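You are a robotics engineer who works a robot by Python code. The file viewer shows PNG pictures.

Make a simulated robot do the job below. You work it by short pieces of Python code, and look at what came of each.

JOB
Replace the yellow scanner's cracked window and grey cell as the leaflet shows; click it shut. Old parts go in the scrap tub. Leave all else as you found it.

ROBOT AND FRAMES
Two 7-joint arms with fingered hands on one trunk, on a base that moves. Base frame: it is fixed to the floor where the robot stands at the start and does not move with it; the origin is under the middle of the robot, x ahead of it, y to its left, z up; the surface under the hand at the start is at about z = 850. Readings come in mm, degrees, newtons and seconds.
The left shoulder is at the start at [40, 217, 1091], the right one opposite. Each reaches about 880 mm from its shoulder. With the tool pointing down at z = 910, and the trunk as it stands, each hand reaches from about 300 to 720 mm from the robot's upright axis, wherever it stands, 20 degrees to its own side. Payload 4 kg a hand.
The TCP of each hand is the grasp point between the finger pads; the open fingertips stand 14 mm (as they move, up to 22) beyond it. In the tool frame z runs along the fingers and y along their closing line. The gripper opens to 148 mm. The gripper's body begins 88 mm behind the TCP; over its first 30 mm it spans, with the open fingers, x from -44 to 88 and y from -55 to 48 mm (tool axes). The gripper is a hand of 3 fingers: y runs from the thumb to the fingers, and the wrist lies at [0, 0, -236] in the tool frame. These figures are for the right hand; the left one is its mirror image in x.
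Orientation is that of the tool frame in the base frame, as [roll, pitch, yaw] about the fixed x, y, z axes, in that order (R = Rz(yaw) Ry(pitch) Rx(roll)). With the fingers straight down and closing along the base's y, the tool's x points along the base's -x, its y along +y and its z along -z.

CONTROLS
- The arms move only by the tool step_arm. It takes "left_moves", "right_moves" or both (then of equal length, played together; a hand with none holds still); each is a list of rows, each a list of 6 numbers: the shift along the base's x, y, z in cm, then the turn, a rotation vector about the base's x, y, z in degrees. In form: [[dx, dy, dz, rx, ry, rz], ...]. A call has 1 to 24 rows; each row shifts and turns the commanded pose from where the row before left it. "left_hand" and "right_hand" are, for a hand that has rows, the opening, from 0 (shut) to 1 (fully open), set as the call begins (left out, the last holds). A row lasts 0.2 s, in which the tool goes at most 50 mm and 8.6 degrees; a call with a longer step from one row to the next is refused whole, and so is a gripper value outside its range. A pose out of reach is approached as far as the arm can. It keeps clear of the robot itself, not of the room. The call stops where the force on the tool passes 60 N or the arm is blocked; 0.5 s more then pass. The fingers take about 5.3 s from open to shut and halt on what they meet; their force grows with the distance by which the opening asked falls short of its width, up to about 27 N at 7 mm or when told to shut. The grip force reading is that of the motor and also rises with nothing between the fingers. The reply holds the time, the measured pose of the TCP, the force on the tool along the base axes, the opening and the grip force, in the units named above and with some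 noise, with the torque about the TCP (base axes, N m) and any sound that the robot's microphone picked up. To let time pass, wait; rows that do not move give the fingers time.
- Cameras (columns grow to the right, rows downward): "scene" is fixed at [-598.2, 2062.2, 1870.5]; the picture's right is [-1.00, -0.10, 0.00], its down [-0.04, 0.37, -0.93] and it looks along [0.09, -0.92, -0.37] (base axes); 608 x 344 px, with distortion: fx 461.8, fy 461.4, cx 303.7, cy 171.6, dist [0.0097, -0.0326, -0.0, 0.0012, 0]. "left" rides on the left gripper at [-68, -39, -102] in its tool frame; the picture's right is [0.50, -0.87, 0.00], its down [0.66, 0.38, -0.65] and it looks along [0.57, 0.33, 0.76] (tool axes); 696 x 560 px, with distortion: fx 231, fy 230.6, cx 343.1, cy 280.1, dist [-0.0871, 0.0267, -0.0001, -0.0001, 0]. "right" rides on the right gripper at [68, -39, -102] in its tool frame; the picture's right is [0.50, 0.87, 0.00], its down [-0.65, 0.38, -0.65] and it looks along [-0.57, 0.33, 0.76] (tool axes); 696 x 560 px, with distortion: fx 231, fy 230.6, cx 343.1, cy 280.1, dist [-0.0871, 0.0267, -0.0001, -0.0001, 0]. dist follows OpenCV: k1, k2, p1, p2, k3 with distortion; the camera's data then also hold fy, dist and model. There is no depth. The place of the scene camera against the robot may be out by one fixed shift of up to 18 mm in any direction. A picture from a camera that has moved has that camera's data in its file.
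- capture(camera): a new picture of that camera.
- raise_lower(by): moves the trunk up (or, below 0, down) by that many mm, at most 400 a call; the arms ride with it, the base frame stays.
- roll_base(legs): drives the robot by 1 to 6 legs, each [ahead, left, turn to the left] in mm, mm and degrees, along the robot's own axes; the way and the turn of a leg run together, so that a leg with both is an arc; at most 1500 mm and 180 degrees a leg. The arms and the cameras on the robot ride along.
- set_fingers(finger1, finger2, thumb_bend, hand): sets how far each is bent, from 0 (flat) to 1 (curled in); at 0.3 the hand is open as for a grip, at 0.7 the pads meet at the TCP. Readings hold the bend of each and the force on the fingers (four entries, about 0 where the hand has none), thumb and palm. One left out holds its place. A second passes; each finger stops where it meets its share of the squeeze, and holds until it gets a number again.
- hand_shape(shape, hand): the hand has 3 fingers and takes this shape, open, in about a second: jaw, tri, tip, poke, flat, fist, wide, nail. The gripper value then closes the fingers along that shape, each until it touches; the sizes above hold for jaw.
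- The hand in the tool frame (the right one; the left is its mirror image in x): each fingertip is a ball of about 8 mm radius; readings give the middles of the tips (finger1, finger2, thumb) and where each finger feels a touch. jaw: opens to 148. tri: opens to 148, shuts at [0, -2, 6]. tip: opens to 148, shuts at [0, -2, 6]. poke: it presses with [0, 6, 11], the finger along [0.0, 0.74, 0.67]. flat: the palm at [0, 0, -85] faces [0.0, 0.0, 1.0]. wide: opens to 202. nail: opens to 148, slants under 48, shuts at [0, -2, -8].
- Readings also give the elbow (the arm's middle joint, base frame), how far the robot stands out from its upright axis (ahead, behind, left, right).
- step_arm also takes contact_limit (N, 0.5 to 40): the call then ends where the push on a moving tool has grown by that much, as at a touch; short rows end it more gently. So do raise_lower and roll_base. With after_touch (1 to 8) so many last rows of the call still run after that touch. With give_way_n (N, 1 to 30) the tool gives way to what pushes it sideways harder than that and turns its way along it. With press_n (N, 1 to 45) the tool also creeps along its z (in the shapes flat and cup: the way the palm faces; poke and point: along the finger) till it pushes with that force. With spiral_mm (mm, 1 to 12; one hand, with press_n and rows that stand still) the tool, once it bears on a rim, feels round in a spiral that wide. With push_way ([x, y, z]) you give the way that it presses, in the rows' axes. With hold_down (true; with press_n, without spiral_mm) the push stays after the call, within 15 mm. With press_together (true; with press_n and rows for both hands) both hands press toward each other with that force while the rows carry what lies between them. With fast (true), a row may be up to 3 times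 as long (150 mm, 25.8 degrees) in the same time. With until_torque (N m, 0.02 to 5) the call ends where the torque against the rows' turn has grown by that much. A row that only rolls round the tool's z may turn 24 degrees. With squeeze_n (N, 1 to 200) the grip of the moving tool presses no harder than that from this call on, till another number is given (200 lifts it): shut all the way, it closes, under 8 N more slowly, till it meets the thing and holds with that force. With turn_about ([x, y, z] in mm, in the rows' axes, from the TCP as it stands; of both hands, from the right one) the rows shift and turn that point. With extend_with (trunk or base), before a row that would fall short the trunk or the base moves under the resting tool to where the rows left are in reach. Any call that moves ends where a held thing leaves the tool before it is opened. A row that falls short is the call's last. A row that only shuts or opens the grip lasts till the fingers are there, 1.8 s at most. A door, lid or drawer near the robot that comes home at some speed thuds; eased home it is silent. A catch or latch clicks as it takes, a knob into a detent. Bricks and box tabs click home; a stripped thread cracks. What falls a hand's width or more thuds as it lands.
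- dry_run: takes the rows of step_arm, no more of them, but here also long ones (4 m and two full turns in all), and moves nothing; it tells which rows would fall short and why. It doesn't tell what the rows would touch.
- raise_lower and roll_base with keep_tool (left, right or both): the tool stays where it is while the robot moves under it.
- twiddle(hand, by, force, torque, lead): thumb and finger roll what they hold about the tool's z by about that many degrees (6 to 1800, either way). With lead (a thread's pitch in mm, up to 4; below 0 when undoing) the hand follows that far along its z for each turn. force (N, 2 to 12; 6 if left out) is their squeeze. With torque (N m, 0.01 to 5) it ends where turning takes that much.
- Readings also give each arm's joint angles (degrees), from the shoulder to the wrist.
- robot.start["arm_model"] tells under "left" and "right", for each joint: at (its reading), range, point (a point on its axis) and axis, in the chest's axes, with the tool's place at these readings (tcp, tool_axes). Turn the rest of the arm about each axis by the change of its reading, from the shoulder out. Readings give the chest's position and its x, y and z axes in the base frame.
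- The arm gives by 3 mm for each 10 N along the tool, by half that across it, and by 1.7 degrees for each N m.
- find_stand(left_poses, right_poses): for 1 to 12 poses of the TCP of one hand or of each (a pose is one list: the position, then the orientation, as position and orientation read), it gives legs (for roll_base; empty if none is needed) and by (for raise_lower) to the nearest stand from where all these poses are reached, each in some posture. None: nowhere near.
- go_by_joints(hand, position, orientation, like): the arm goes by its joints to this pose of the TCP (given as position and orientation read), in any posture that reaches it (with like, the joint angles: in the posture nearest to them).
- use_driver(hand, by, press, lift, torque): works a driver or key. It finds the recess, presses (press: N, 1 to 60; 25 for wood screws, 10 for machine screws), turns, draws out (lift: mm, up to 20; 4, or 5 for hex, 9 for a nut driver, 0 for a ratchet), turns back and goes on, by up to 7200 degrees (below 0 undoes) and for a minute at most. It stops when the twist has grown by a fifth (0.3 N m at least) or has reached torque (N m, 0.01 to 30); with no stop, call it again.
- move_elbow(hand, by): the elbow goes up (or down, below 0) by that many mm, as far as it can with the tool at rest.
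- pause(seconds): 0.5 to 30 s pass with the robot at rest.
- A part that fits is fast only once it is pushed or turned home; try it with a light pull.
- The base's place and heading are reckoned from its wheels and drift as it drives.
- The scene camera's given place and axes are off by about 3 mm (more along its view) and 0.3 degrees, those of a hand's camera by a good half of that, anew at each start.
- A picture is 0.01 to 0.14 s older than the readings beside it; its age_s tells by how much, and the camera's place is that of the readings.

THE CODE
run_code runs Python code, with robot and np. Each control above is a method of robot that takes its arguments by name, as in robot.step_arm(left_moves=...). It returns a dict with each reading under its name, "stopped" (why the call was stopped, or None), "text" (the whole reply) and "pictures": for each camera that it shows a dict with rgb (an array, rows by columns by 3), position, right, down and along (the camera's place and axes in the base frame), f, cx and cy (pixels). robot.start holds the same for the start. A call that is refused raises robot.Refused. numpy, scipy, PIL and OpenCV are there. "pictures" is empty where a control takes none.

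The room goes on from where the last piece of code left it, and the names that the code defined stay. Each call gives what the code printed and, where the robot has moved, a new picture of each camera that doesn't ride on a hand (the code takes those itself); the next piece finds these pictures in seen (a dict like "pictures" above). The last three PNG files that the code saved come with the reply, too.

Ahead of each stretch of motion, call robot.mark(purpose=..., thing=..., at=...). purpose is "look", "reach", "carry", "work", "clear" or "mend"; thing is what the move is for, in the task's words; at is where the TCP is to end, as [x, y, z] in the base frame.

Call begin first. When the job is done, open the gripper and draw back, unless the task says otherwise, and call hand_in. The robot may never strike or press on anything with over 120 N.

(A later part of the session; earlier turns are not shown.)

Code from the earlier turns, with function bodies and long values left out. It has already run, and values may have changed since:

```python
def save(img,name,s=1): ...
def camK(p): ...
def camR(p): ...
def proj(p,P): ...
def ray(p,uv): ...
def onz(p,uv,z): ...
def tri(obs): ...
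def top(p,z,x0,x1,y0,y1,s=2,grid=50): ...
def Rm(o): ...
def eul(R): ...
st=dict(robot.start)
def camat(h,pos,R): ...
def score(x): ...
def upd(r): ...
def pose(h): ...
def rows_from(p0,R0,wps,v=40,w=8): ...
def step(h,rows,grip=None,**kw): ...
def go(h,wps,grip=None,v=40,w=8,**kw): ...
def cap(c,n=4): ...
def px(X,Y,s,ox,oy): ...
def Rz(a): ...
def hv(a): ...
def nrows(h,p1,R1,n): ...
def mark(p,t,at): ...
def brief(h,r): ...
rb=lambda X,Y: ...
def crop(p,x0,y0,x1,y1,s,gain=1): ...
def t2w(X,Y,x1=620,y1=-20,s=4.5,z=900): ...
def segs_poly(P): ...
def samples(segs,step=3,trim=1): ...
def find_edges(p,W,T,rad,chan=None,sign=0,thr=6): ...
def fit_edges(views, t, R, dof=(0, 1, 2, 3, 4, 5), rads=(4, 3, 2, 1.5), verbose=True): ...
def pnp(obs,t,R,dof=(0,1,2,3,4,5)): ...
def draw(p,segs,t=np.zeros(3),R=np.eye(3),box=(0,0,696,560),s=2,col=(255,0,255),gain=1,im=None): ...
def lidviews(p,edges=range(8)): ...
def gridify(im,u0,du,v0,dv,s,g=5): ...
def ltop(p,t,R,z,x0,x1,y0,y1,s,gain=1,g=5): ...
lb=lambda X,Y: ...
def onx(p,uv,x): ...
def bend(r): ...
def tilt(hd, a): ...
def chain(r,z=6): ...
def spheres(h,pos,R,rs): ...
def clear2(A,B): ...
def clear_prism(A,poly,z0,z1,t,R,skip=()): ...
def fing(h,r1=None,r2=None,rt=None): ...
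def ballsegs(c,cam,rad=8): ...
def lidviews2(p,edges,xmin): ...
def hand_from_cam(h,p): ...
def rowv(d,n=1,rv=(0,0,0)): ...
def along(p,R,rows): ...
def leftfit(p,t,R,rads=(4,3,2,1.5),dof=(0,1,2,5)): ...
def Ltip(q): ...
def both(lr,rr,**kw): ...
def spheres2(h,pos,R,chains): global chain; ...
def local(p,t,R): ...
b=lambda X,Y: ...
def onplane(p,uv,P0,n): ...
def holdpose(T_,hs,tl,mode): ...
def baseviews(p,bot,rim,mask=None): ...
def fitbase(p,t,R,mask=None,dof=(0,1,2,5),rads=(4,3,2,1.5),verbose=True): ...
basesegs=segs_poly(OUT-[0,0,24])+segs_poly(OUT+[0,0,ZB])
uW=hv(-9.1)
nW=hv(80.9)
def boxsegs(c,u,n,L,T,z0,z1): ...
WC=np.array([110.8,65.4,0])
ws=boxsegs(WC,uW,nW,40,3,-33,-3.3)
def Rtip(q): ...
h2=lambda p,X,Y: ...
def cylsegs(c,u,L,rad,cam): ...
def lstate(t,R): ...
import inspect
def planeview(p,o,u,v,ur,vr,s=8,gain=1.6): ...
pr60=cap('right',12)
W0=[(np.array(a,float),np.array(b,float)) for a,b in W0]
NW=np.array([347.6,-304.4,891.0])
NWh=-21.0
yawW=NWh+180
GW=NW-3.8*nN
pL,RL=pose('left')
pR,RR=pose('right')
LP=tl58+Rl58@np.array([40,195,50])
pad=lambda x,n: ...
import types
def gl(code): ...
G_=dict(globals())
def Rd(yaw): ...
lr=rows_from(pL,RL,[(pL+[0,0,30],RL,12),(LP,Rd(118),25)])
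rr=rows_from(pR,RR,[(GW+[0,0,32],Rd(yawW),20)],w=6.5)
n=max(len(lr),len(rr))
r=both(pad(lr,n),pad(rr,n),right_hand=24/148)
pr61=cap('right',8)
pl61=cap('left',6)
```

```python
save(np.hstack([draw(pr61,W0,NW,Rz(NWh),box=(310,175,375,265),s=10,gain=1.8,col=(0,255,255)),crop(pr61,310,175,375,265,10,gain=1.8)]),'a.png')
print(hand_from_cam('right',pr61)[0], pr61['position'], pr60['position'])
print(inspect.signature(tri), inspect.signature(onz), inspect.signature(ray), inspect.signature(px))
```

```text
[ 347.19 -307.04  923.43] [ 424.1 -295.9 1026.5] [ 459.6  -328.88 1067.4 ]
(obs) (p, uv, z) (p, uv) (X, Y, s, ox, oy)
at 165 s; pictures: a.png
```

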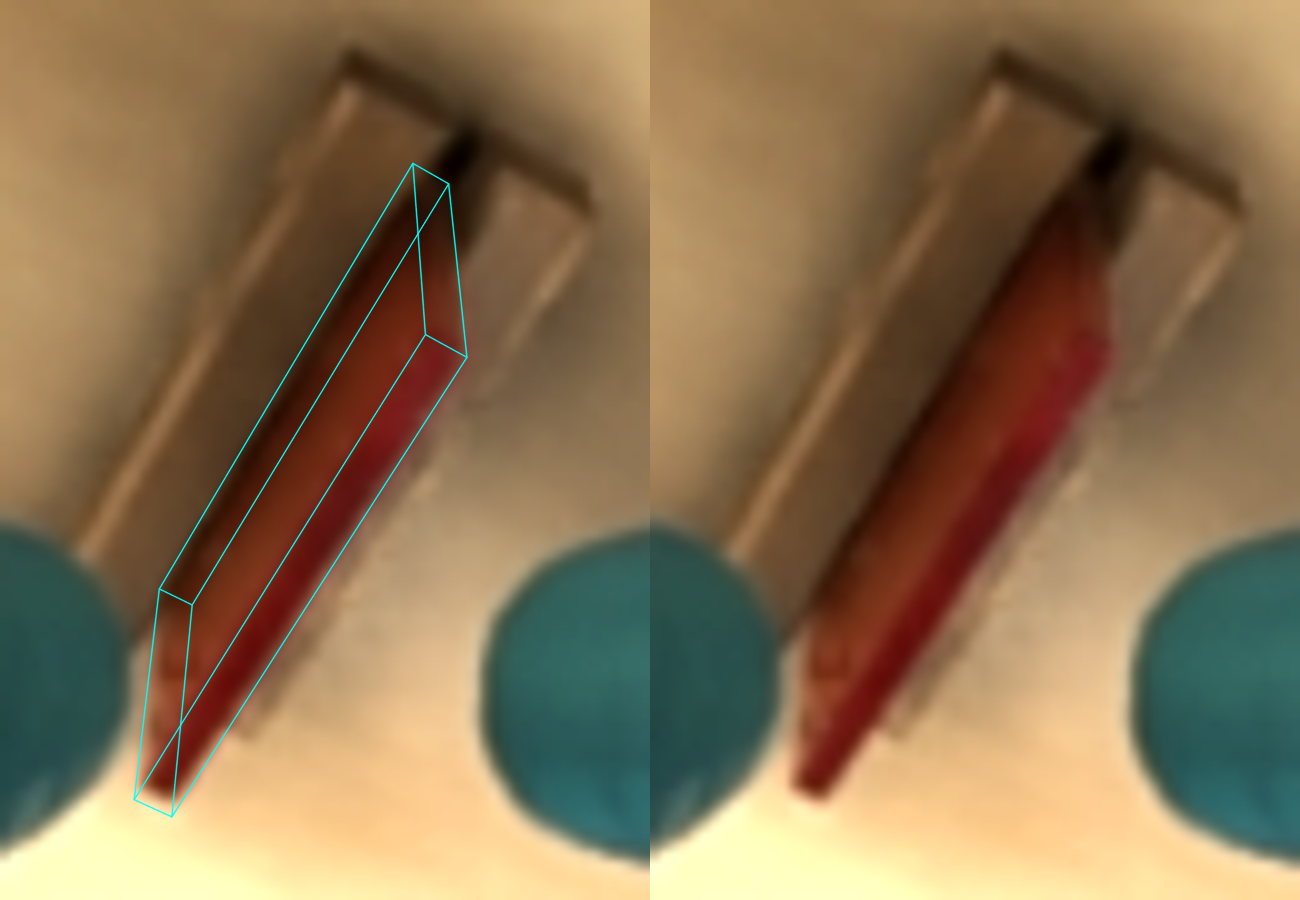

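```python
r=step('right',rowv([-0.3,-1.1,-20],2)+rowv([0,0,-12.5],2))
print(st['right_fingertips'])
pa=cap('right',4)
r=step('right',[[0,0,0,0,0,0]]*4,grip=0,squeeze_n=9)
print(st['right_fingertips'], st.get('right_touch'))
pr62=cap('right',6)
save(np.hstack([crop(pa,290,200,400,320,7,gain=1.8),crop(pr62,290,200,400,320,7,gain=1.8)]),'a.png')
```

```text
t 166.2 stopped: None |pos [346.3, -309.6, 891.2] ori [180.0, 0.0, -21.3] F [0.5, -0.3, 0.3] T [0.01, 0.05, -0.01] w 24.3 gf 0.0 [0.1, 0.0, 0.0, 0.1, 0.0, 0.0]
[[17.9, 9.3, 6.4], [-16.9, 9.3, 5.5], [0.5, -20.0, 6.5]]
t 168.3 stopped: None |pos [346.3, -309.5, 891.0] ori [180.0, 0.0, -21.3] F [-1.1, 0.7, 0.2] T [0.0, 0.03, -0.02] w 5.1 gf 9.8 [6.8, 8.3, 0.0, 0.0, 8.8, 0.0]
    ['left_mean force: [-0.03, 0.01, -0.05]', 'right_mean force: [-0.06, 0.1, 0.08]', 'right_touch: [[3.4, 0.6, 5.8], [-3.2, 1.4, 5.4], [-0.2, -5.3, 4.8]]']
[[6.9, 3.7, 5.3], [-4.7, 3.9, 4.9], [0.2, -10.5, 5.7]] [[3.4, 0.6, 5.8], [-3.2, 1.4, 5.4], [-0.2, -5.3, 4.8]]
at 168 s; pictures: scene, a.png
```

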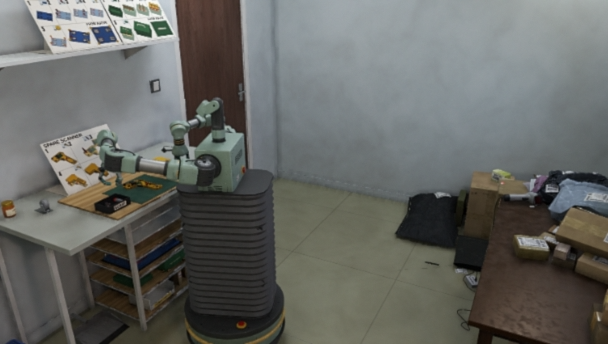

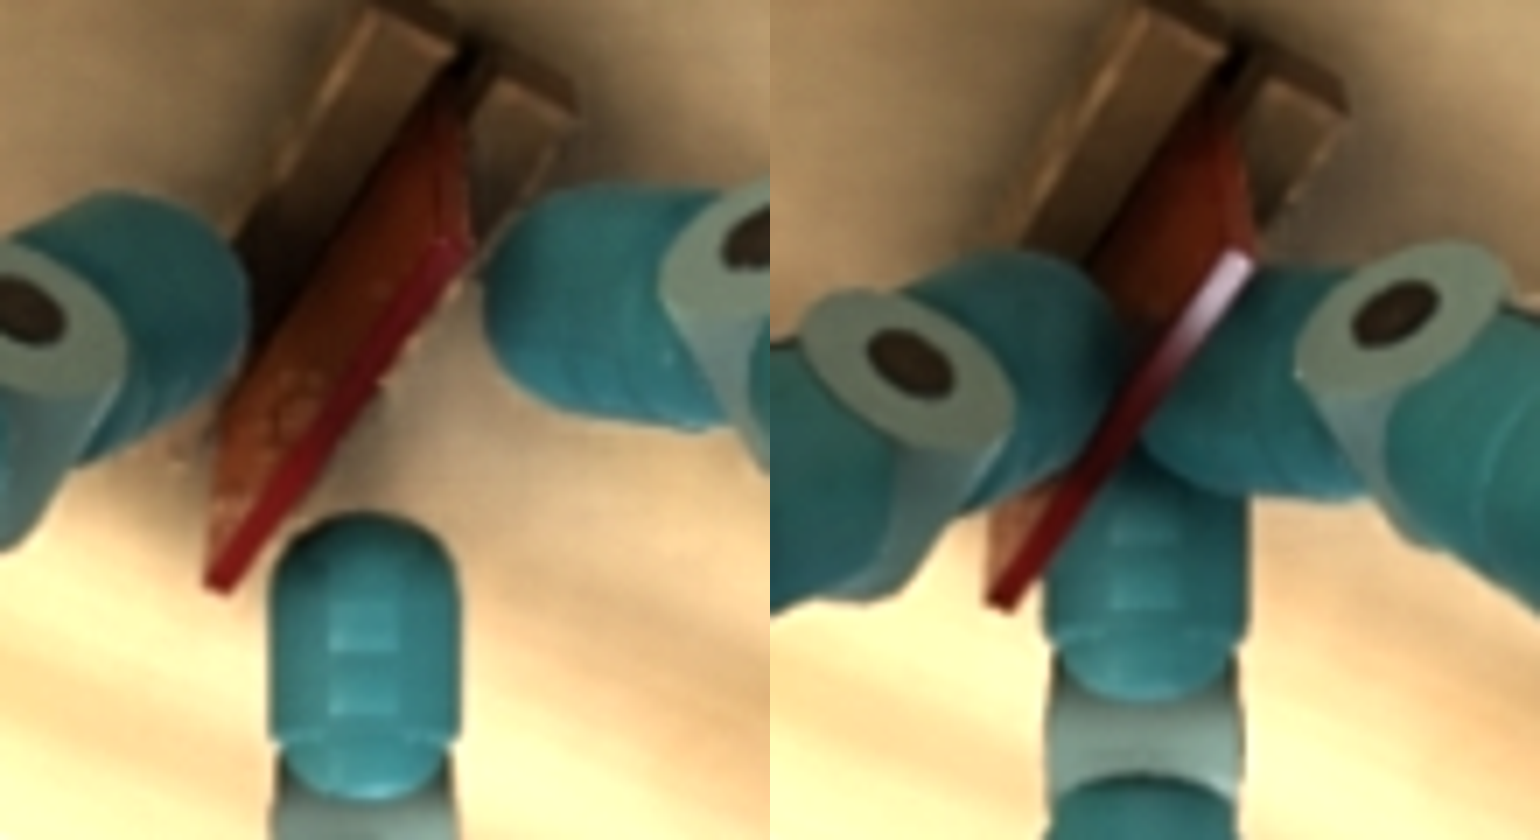

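```python
tS=np.array([444.3,-106.8,898.2]); RS=Rz(-20.3)
WC3=np.array([WC[0],WC[1],0.]); nW3=np.array([nW[0],nW[1],0.]); uW3=np.array([uW[0],uW[1],0.])
PW=tS+RS@(WC3-3.4*nW3+[0,0,-3.3]); yawI=-20.3+170.9
pR,RR=pose('right'); pLf,RLf=pose('left')
print(clear2(spheres('right',PW+[0,0,30],Rd(yawI),[9,9,9]),spheres('left',pLf,RLf,[30,30,30])))
dv=PW-pR; dv[2]=0
wp_=[(pR+[0,0,14],RR,7),(pR+0.08*dv+[0,0,38],RR,20),(PW-0.1*dv+[0,0,38],Rd(yawI),38),(PW+[0,0,26],Rd(yawI),18)]
rr=rows_from(pR,RR,wp_); print(len(rr), robot.dry_run(right_moves=pad(rr,len(rr)))['text'])
```

```text
(np.float64(31.1), np.int64(147), np.int64(147))
13 every row is in reach
right fingertips at the last pose, as now bent (base frame): [[572.0, -93.0, 916.0], [562.0, -87.0, 916.0], [573.0, -77.0, 916.0]]
at 168 s; pictures: scene
```

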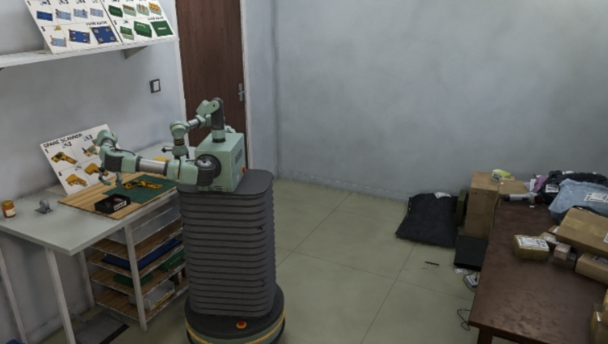

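```python
lf=[RS.T@(onz(pl61,np.array(q)/1.5,852)-tS) for q in [(805,455),(940,345),(620,595)]]
print(lf, RS.T@(PW+Rd(yawI)@np.array([68,-39,-102.])-tS))
if min(q[0] for q in lf)>240:
    mark('carry','new window',list(PW))
    r=step('right',pad(rr,len(rr)))
    print(st['right_fingertips'], st.get('right_touch'))
    pr64=cap('right',10); pl64=cap('left',10)
    save(pr64['rgb'],'a.png',1.5); save(pl64['rgb'],'b.png',1.5)
```

```text
[array([325.61, 149.93, -46.2 ]), array([322.53, 262.51, -46.2 ]), array([ 315.88, -155.33,  -46.2 ])] [183.57  89.8   98.7 ]
t 171.9 stopped: None |pos [567.5, -83.9, 924.4] ori [179.8, 0.3, -29.3] F [-0.4, -0.5, -0.4] T [0.0, 0.03, 0.0] w 5.0 gf 9.0 [0.0, 8.5, 0.0, 0.1, 8.3, 0.1]
    ['right_touch: [-, [-3.2, 0.6, 4.8], [0.1, -4.6, 5.0]]']
[[7.4, 5.1, 4.5], [-4.7, 3.9, 4.9], [0.2, -10.5, 5.7]] [None, [-3.2, 0.6, 4.8], [0.1, -4.6, 5.0]]
at 172 s; pictures: scene, a.png, b.png
```

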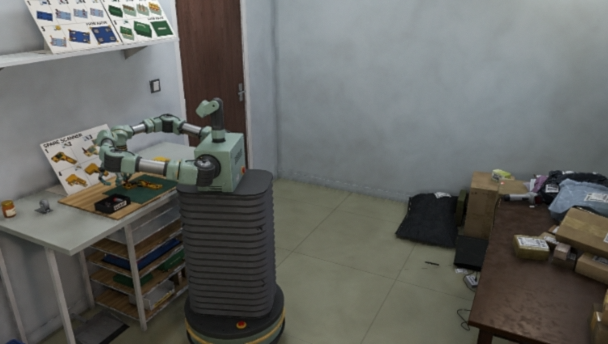

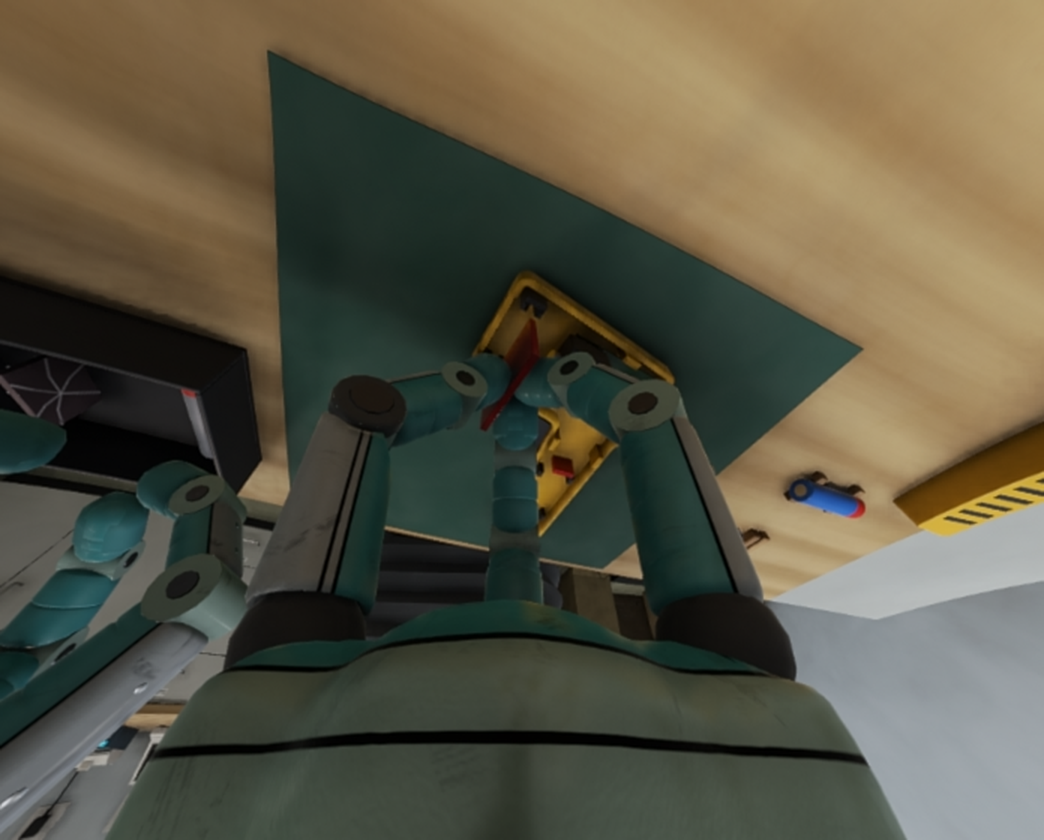

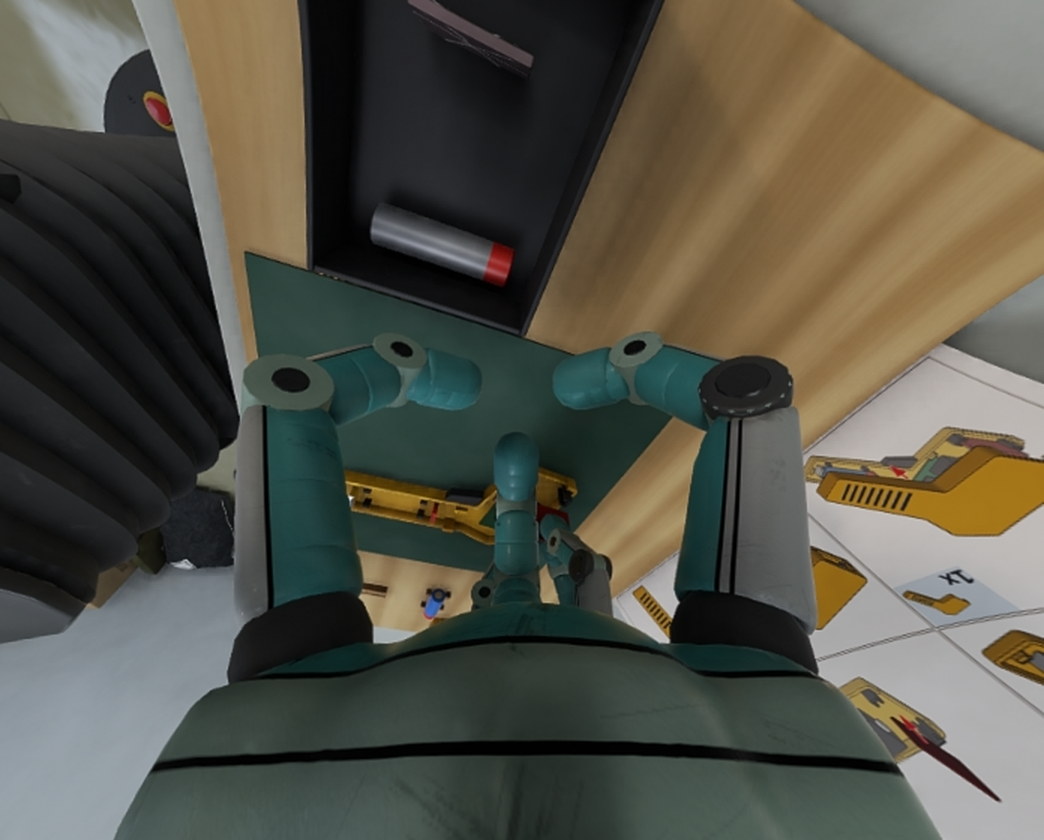

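```python
hpR,hRR=hand_from_cam('right',pr64)
print(hpR)
Wt=hpR+hRR@np.array([0,-3.0,0]); WR=hRR@np.diag([1.,-1,-1])
bx=(305,170,405,295)
im=draw(pr64,W0,Wt,WR,box=bx,s=8,gain=2.6,col=(0,255,255))
im=draw(pr64,basesegs,tS,RS,box=bx,s=8,im=im)
save(np.hstack([im,crop(pr64,*bx,8,gain=2.6)]),'a.png')
bx=(300,300,410,385)
im=draw(pl64,W0,Wt,WR,box=bx,s=7,gain=2.6,col=(0,255,255))
im=draw(pl64,basesegs,tS,RS,box=bx,s=7,im=im)
save(np.hstack([im,crop(pl64,*bx,7,gain=2.6)]),'b.png')
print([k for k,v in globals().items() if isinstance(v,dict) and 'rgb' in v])
```

```text
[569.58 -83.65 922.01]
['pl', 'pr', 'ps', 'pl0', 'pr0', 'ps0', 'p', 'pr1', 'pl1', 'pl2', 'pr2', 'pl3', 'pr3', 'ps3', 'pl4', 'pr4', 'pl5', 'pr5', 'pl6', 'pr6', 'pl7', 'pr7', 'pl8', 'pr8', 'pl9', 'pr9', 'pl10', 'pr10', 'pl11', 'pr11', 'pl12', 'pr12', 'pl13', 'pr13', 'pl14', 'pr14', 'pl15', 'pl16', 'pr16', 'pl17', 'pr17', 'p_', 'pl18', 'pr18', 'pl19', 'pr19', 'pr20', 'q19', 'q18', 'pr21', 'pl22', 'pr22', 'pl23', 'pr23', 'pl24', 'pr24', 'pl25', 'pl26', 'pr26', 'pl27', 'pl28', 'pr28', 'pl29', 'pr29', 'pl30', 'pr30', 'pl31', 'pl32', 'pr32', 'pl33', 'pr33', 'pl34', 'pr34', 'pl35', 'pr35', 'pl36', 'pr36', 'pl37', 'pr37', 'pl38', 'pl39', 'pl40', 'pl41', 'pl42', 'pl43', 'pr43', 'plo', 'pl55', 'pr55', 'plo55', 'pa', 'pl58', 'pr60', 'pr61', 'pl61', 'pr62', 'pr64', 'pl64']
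at 172 s; pictures: a.png, b.png
```

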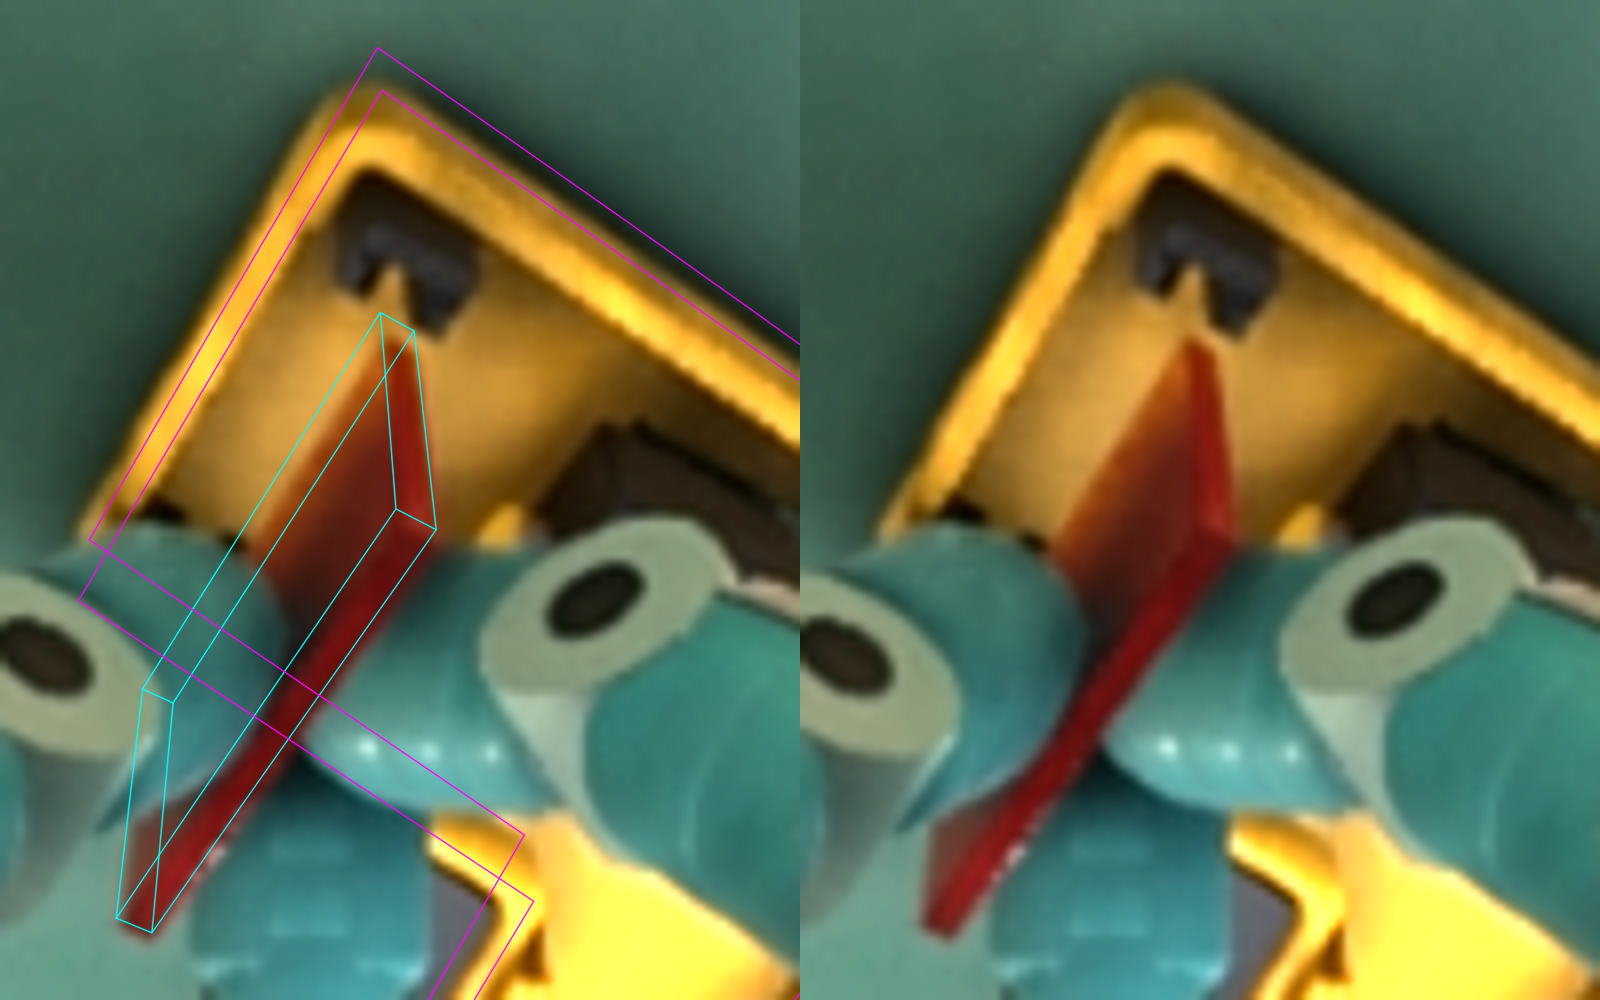

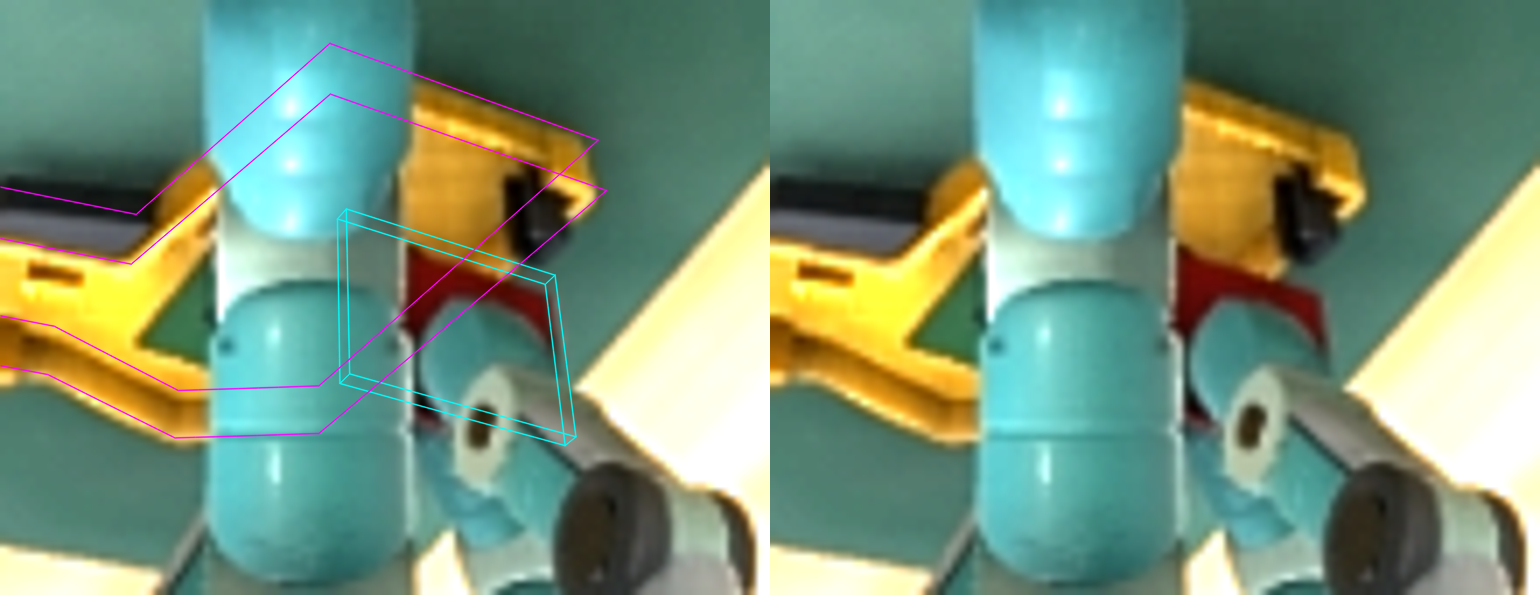

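```python
from scipy.optimize import least_squares
from scipy.spatial.transform import Rotation as Rot
tr64,Rr64=fitbase(pr64,tS+[-1,0,0],RS)[:2]
tl64,Rl64=fitbase(pl64,tS,RS)[:2]
def cp(X,Y,s,ox,oy): return np.array([ox+(X+0.5)/s-0.5, oy+(Y+0.5)/s-0.5])
print(cp(400,524,8,305,170), px(400,524,8,305,170))
def wfit(p,hp_,hR_,pts,lines,H=None,verbose=True):
    def model(x):
        t=hp_+hR_@x[:3]; R=hR_@Rot.from_rotvec(np.radians(x[3:6])).as_matrix()
        return t,R
    def f(x):
        t,R=model(x); h=x[6]; out=[]
        P=lambda a: t+R@np.array([a[0]*20,a[1]*1.5,a[2]*h])
        for a,q in pts: out+=list((proj(p,P(a)[None])[0]-q)/0.3)
        for a,b,q in lines:
            A,B=proj(p,np.array([P(a),P(b)])); u=(B-A)/np.linalg.norm(B-A)
            out.append((u[0]*(q-A)[1]-u[1]*(q-A)[0])/0.3)
        out+=[x[3]/3,x[4]/1.0,(h-(H or 29))/(0.1 if H else 2)]
        return np.array(out)
    s=least_squares(f,[0,-3,0,0,0,0,29.])
    if verbose: print('win',np.round(s.x,2),'sd',np.round(np.sqrt(np.diag(np.linalg.inv(s.jac.T@s.jac))),2),'res',np.round(s.fun,1))
    return model(s.x)+(s.x,)
c8=lambda X,Y: cp(X,Y,8,305,170)
pts_=[((1,-1,0),c8(400,524)),((1,1,0),c8(439,543)),((-1,-1,0),c8(119,926)),((-1,1,0),c8(153,943)),((1,-1,1),c8(386,335)),((1,1,1),c8(417,350))]
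ln_=[((1,-1,1),(-1,-1,1),c8(250,553)),((-1,-1,0),(-1,-1,1),c8(130,825))]
wt,wR,wx=wfit(pr64,hpR,hRR,pts_,ln_)
for sx in (1,-1):
    q=Rr64.T@(wt+wR@np.array([20*sx,0,wx[6]])-tr64)-WC3
    print('bottom end',sx,'u',round(q@uW3,2),'n',round(q@nW3,2),'z',round(q[2],2))
save(draw(pr64,basesegs,tr64,Rr64,box=(300,170,470,370),s=5,gain=2.2),'a.png')
save(planeview(pr64,tr64+Rr64@(WC3+[0,0,-19]),Rr64@uW3,-(Rr64@nW3),(-5,40),(-20,20),20,3),'b.png')
```

```text
fit [ 443.48 -104.94  898.42] [  0.     0.   -20.24] n 141 med 0.14
fit [ 443.04 -104.77  900.69] [  0.     0.   -20.13] n 207 med 0.26
[354.56 235.06] (354.5625, 235.0625)
win [-0.86 -2.27  0.13 -0.52 -0.16  0.22 28.82] sd [0.54 0.31 0.89 0.57 0.7  0.33 1.25] res [-0.4 -0.5 -0.   0.3 -0.1  0.6  0.4 -0.3 -0.  -0.4  1.   1.2 -1.7 -0.5 -0.2 -0.2 -0.1]
bottom end 1 u 19.4 n 0.26 z -5.46
bottom end -1 u -20.6 n 0.28 z -5.25
at 172 s; pictures: a.png, b.png
```

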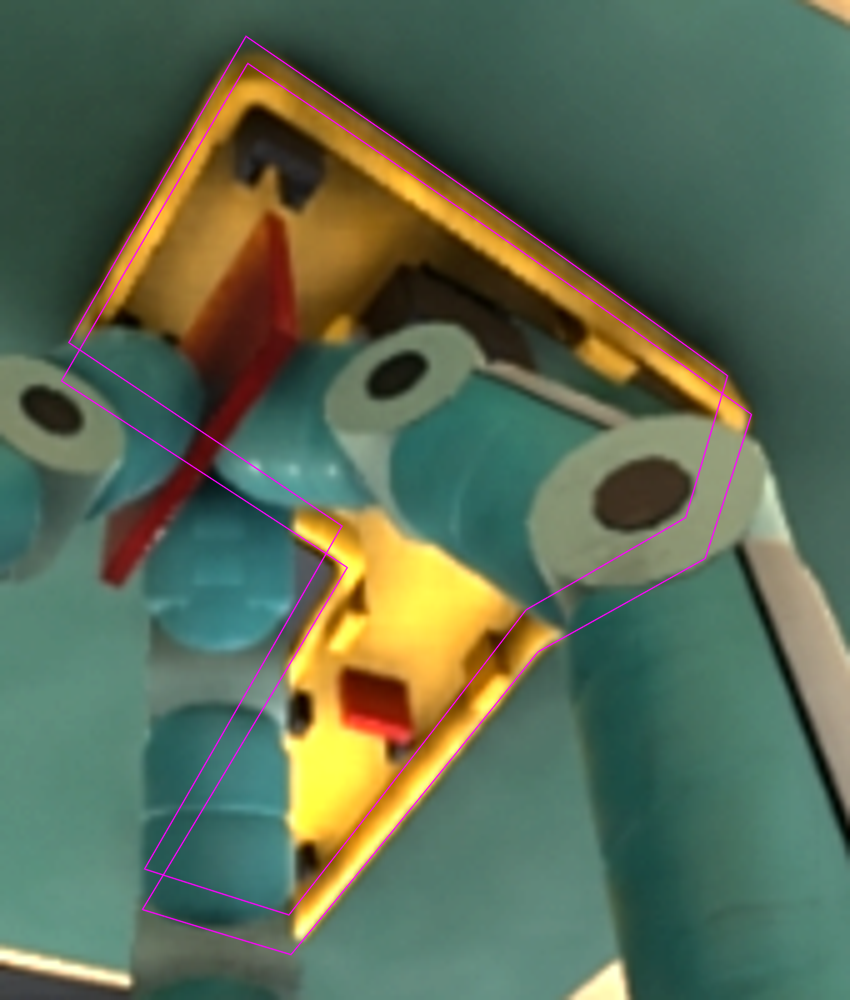

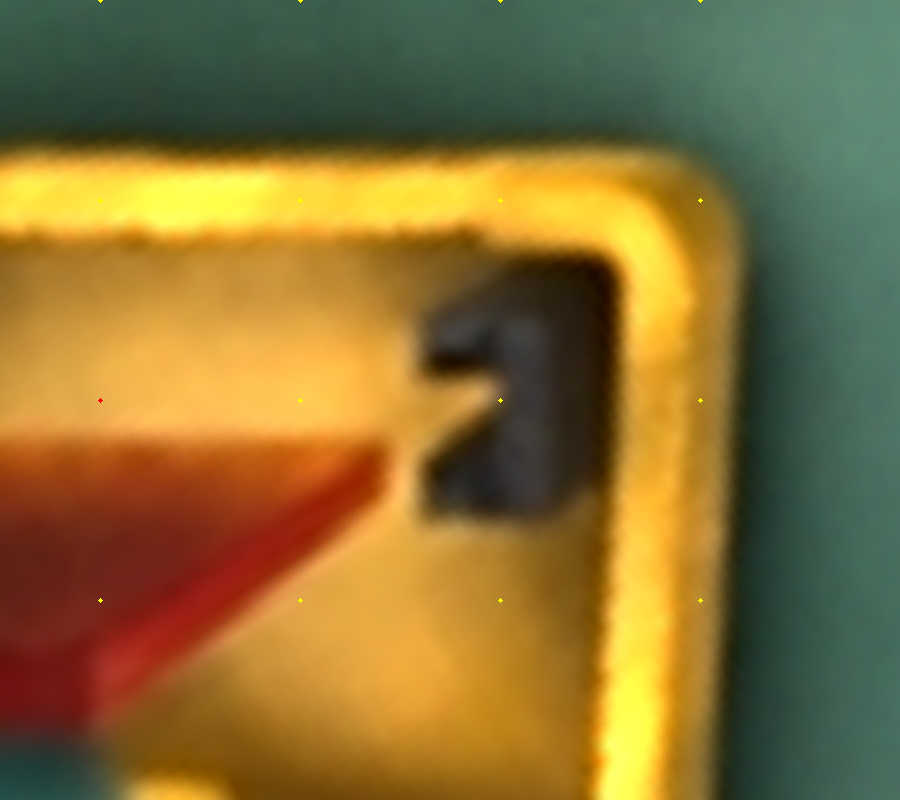

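```python
dv=Rr64@(0.6*uW3-0.5*nW3)
r=step('right',rowv(dv+[0,0,-9.5],3),contact_limit=2)
pr65=cap('right',10); pl65=cap('left',10)
hpR,hRR=hand_from_cam('right',pr65)
tr65,Rr65=fitbase(pr65,tr64,Rr64)[:2]
wt,wR,wx=wfit(pr65,hpR,hRR,pts_,ln_,verbose=False)
for sx in (1,-1):
    q=Rr65.T@(wt+wR@np.array([20*sx,0,wx[6]])-tr65)-WC3
    print('bottom end',sx,'u',round(q@uW3,2),'n',round(q@nW3,2),'z',round(q[2],2))
save(crop(pr65,305,170,405,295,8,gain=2.6),'a.png')
save(planeview(pr65,tr65+Rr65@(WC3+[0,0,-18]),Rr65@uW3,-(Rr65@nW3),(-5,40),(-20,20),20,3),'b.png')
save(crop(pl65,340,305,400,365,14,gain=2.6),'c.png')
```

```text
t 172.9 stopped: None |pos [568.3, -86.3, 913.4] ori [179.9, 0.3, -29.3] F [0.2, -0.9, 0.5] T [0.04, 0.0, 0.04] w 5.0 gf 8.7 [0.0, 8.6, 0.0, 0.0, 8.3, 0.0]
    ['right_touch: [-, [-2.8, 1.2, 5.7], [-0.4, -3.7, 5.4]]']
fit [ 442.4  -104.99  897.74] [  0.     0.   -20.12] n 136 med 0.13
bottom end 1 u 20.98 n -0.53 z -14.68
bottom end -1 u -19.02 n -0.47 z -14.38
at 173 s; pictures: scene, a.png, b.png, c.png
```

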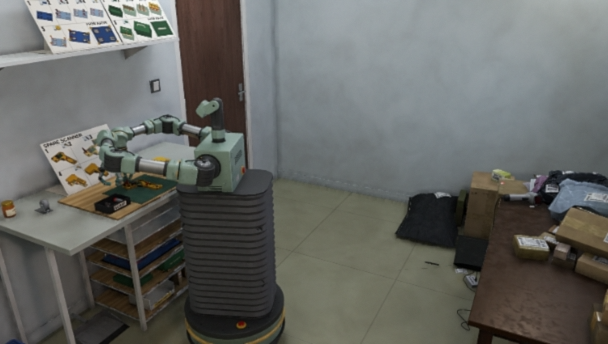

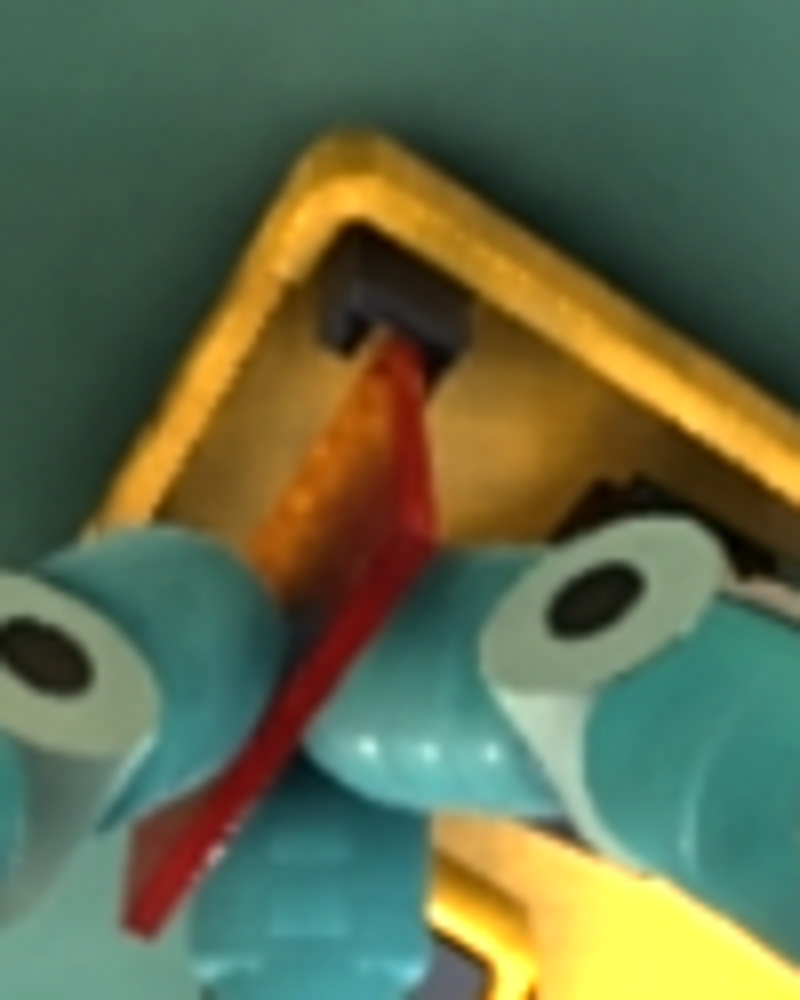

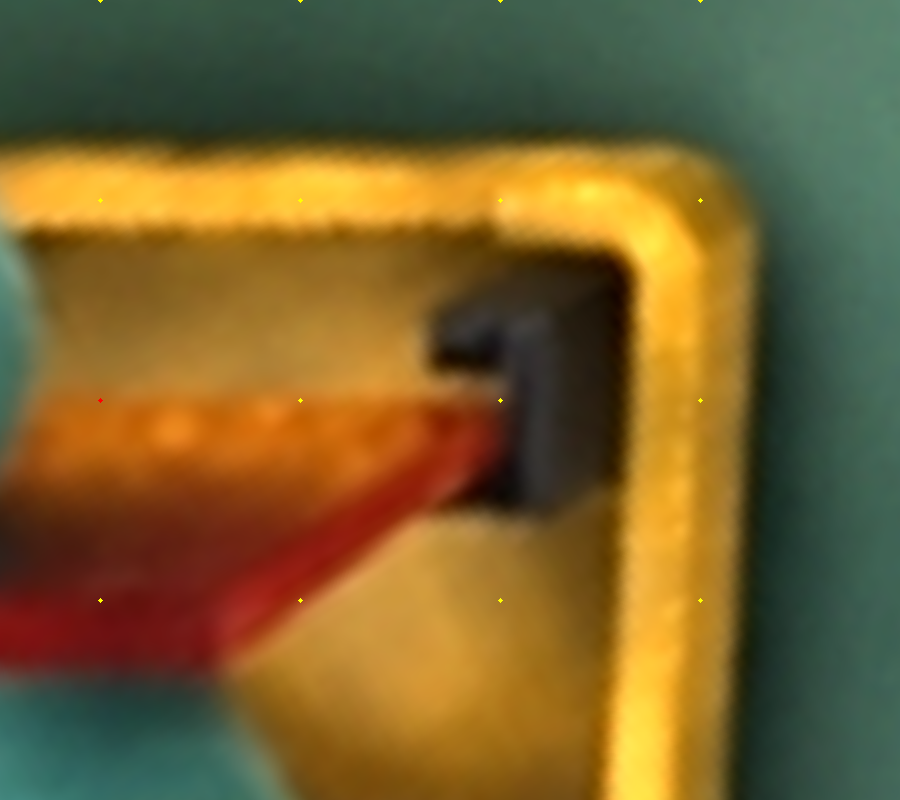

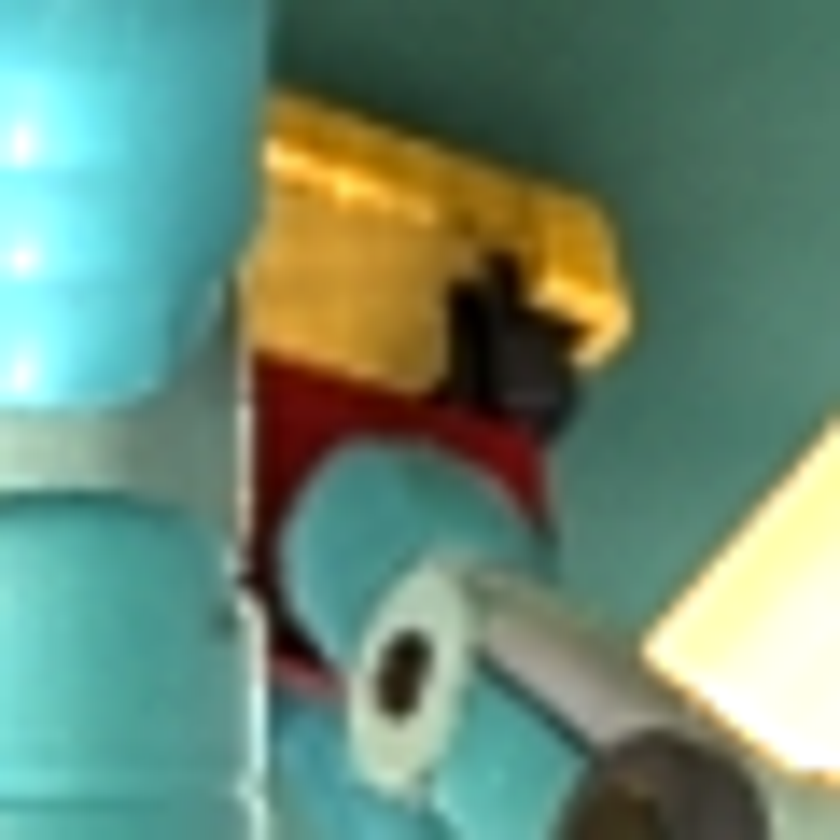

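```python
dv=Rr65@(-0.8*uW3+0.1*nW3)
r=step('right',rowv(dv+[0,0,-2],1)+rowv([0,0,-15],5)+rowv([0,0,-3],2),contact_limit=3)
pr66=cap('right',10); pl66=cap('left',10)
hpR,hRR=hand_from_cam('right',pr66)
tr66,Rr66=fitbase(pr66,tr65,Rr65)[:2]
wt,wR,wx=wfit(pr66,hpR,hRR,pts_,ln_,verbose=False)
for sx in (1,-1):
    q=Rr66.T@(wt+wR@np.array([20*sx,0,wx[6]])-tr66)-WC3
    print('bottom end',sx,'u',round(q@uW3,2),'n',round(q@nW3,2),'z',round(q[2],2))
bx=(300,190,400,315)
save(np.hstack([draw(pr66,ws,tr66,Rr66,box=bx,s=8,gain=2.6,col=(0,255,255)),crop(pr66,*bx,8,gain=2.6)]),'a.png')
save(crop(pl66,340,305,400,365,14,gain=2.6),'c.png')
print(r.get('heard'))
```

```text
t 175.2 stopped: stopped in row 8 (right hand): the force on the tool changed by as much as was asked; the commanded pose now lies on the row's line, as far along as the tool got |pos [567.9, -86.4, 895.4] ori [180.0, 0.3, -29.2] F [-1.9, 0.3, 2.1] T [-0.01, -0.02, 0.04] w 5.0 gf 9.1 [0.0, 9.2, 0.0, 0.1, 8.7, 0.0]
    ['right_touch: [-, [-3.3, 0.9, 5.1], [-0.2, -3.7, 5.1]]', "stopped in row 8 (right hand): the force on the tool changed by as much as was asked; the commanded pose now lies on the row's line, as far along as the tool got"]
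fit [ 442.42 -104.84  897.51] [  0.     0.   -20.35] n 122 med 0.11
bottom end 1 u 20.18 n -0.58 z -33.88
bottom end -1 u -19.82 n -0.58 z -33.61
None
at 175 s; pictures: scene, a.png, c.png
```

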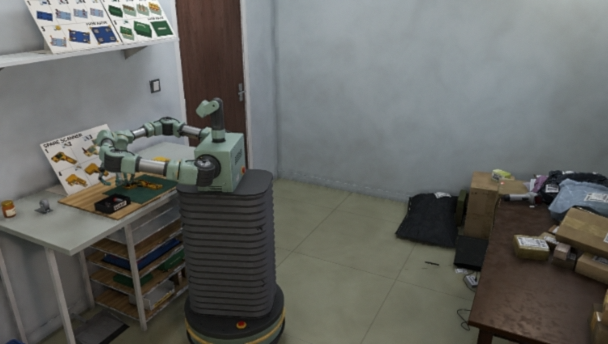

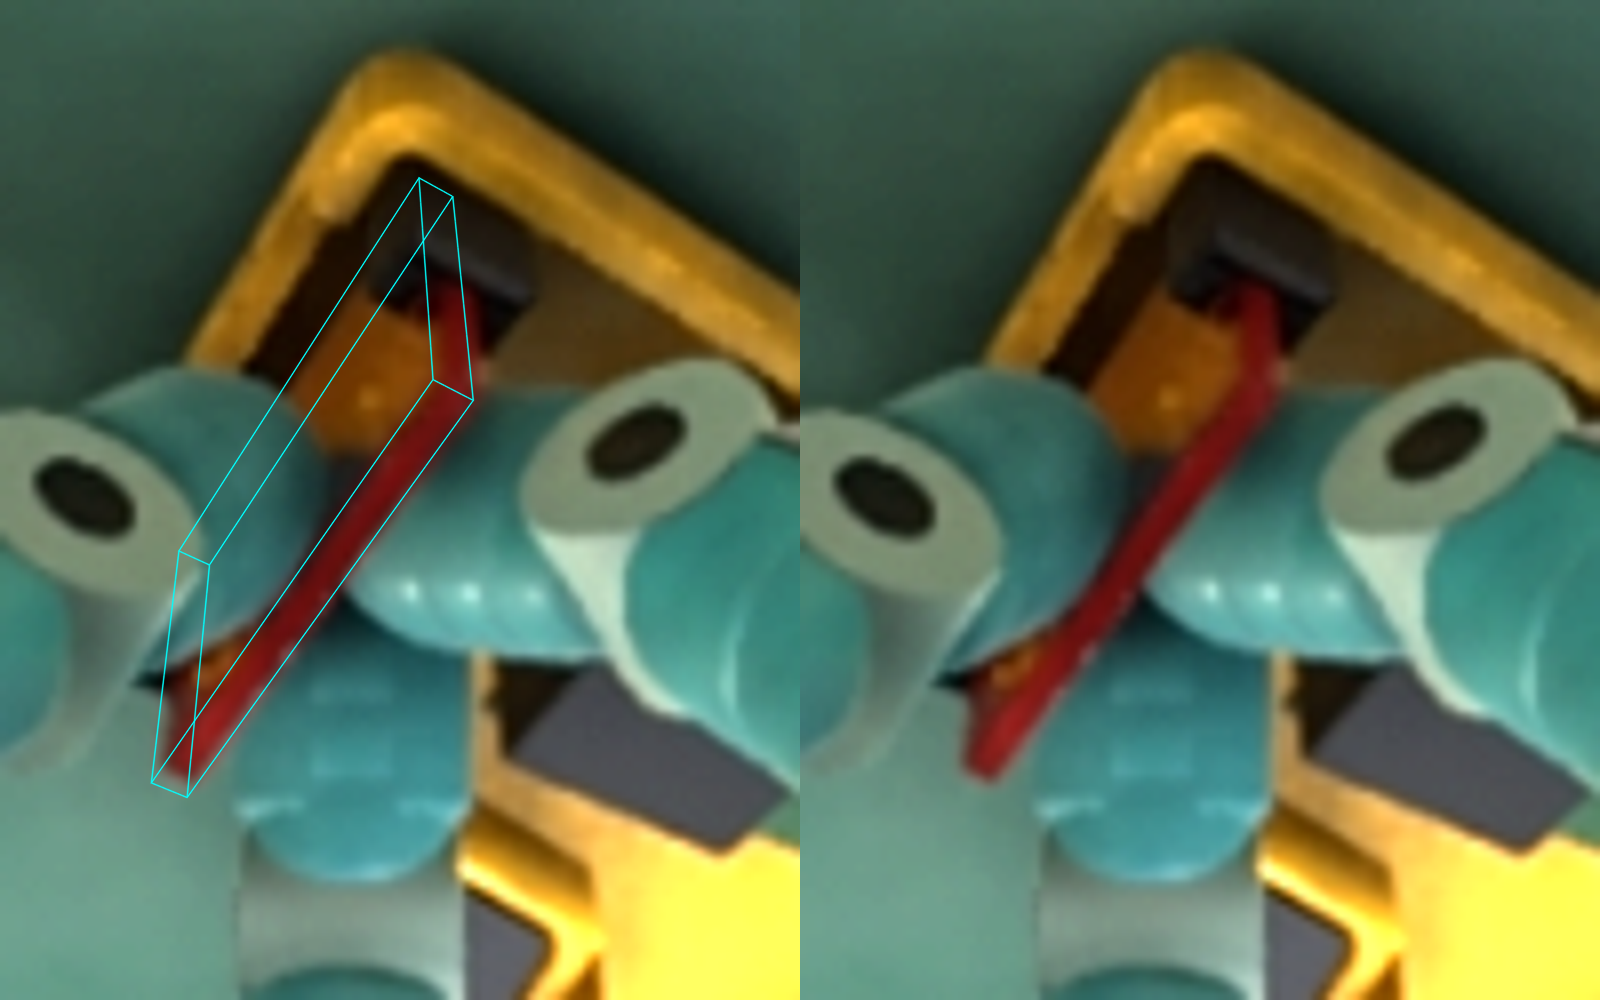

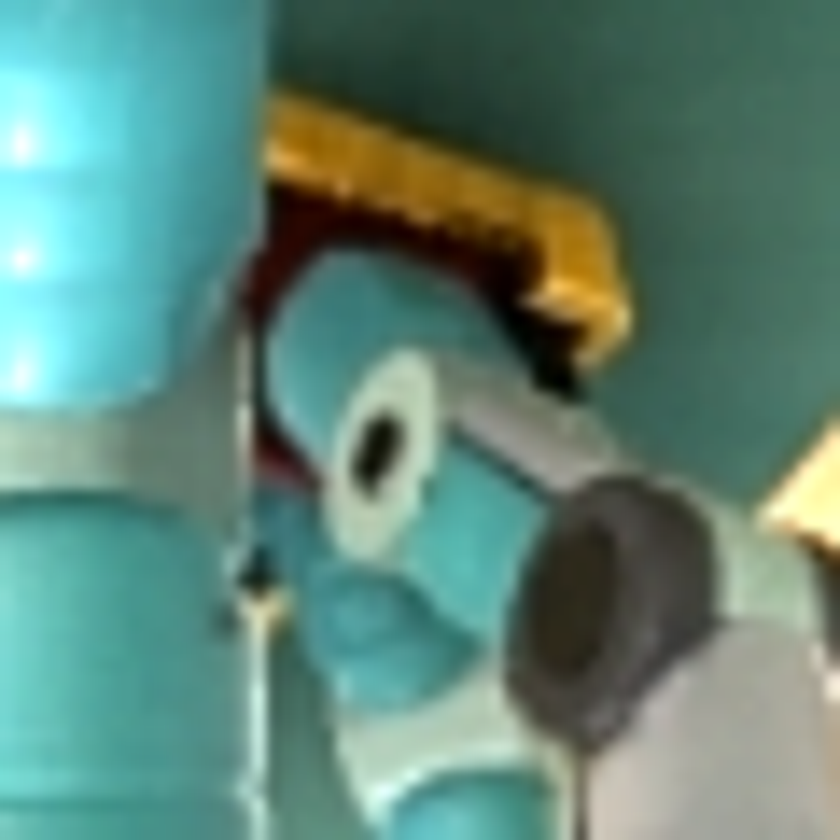

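```python
pR,RR=pose('right')
mark('clear','new window',list(pR+[0,0,30]))
r=step('right',[[0,0,0,0,0,0]]*2,grip=14/148)
print(st['right_fingertips'], st['right_finger forces'])
pa=cap('right',4)
NC=np.array([431.4,-336.1,871.]); NCh=-110.6
yawC=NCh+180
thd=np.array([np.cos(np.radians(yawC-90)),np.sin(np.radians(yawC-90)),0])
GC=NC-6.3*thd
dv=GC-pR; dv[2]=0
wp_=[(pR+[0,0,24],RR,12),(pR+0.1*dv+[0,0,40],Rd(yawI-6),35),(GC+[0,0,50],Rd(yawC),35)]
rr=rows_from(pR,RR,wp_); print(len(rr), robot.dry_run(right_moves=pad(rr,len(rr)))['text'])
if max(st['right_finger forces'])<1:
    r=step('right',pad(rr[:2],2))
    pr67=cap('right',8)
    mark('reach','blue cell',list(GC))
    r=step('right',pad(rr[2:],len(rr)-2))
    r=robot.hand_shape(shape='nail',hand='right'); upd(r); print(r['stopped'], r['right_fingertips'])
    pr68=cap('right',8); pl68=cap('left',8)
    save(crop(pr67,290,160,420,310,7,gain=2.4),'a.png'); save(pr68['rgb'],'b.png',1.5); save(crop(pl68,220,295,400,385,7,gain=2),'c.png')
```

```text
t 176.6 stopped: None |pos [568.7, -85.4, 893.7] ori [180.0, 0.3, -29.2] F [-0.7, 0.3, -0.6] T [0.0, -0.01, 0.03] w 13.3 gf 0.0 [0.1, 0.1, 0.0, 0.1, 0.0, 0.0]
    ['left_mean force: [0.08, -0.15, -0.1]', 'right_mean force: [-0.11, -0.07, 0.86]']
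[[12.7, 7.5, 5.8], [-12.2, 8.8, 6.0], [-0.2, -14.8, 6.0]] [0.1, 0.1, 0.0, 0.1, 0.0, 0.0]
13 every row is in reach
right fingertips at the last pose, as now bent (base frame): [[415.0, -343.0, 915.0], [422.0, -320.0, 915.0], [440.0, -339.0, 915.0]]
t 177.5 stopped: None |pos [566.8, -86.8, 918.9] ori [180.0, 0.3, -29.2] F [-0.3, -0.2, 0.7] T [-0.03, -0.03, -0.02] w 13.6 gf 0.1 [0.1, 0.0, 0.1, 0.0, 0.0, 0.0]
t 180.3 stopped: None |pos [424.7, -335.3, 920.4] ori [179.8, 0.2, -110.7] F [0.0, -0.7, 0.4] T [0.0, -0.01, 0.04] w 13.6 gf 0.0 [0.1, 0.0, 0.1, 0.1, 0.0, 0.0]
None [[70.4, 40.1, 7.2], [-70.4, 40.7, 5.9], [0.4, -80.9, 6.9]]
at 181 s; pictures: scene, a.png, b.png, c.png
```

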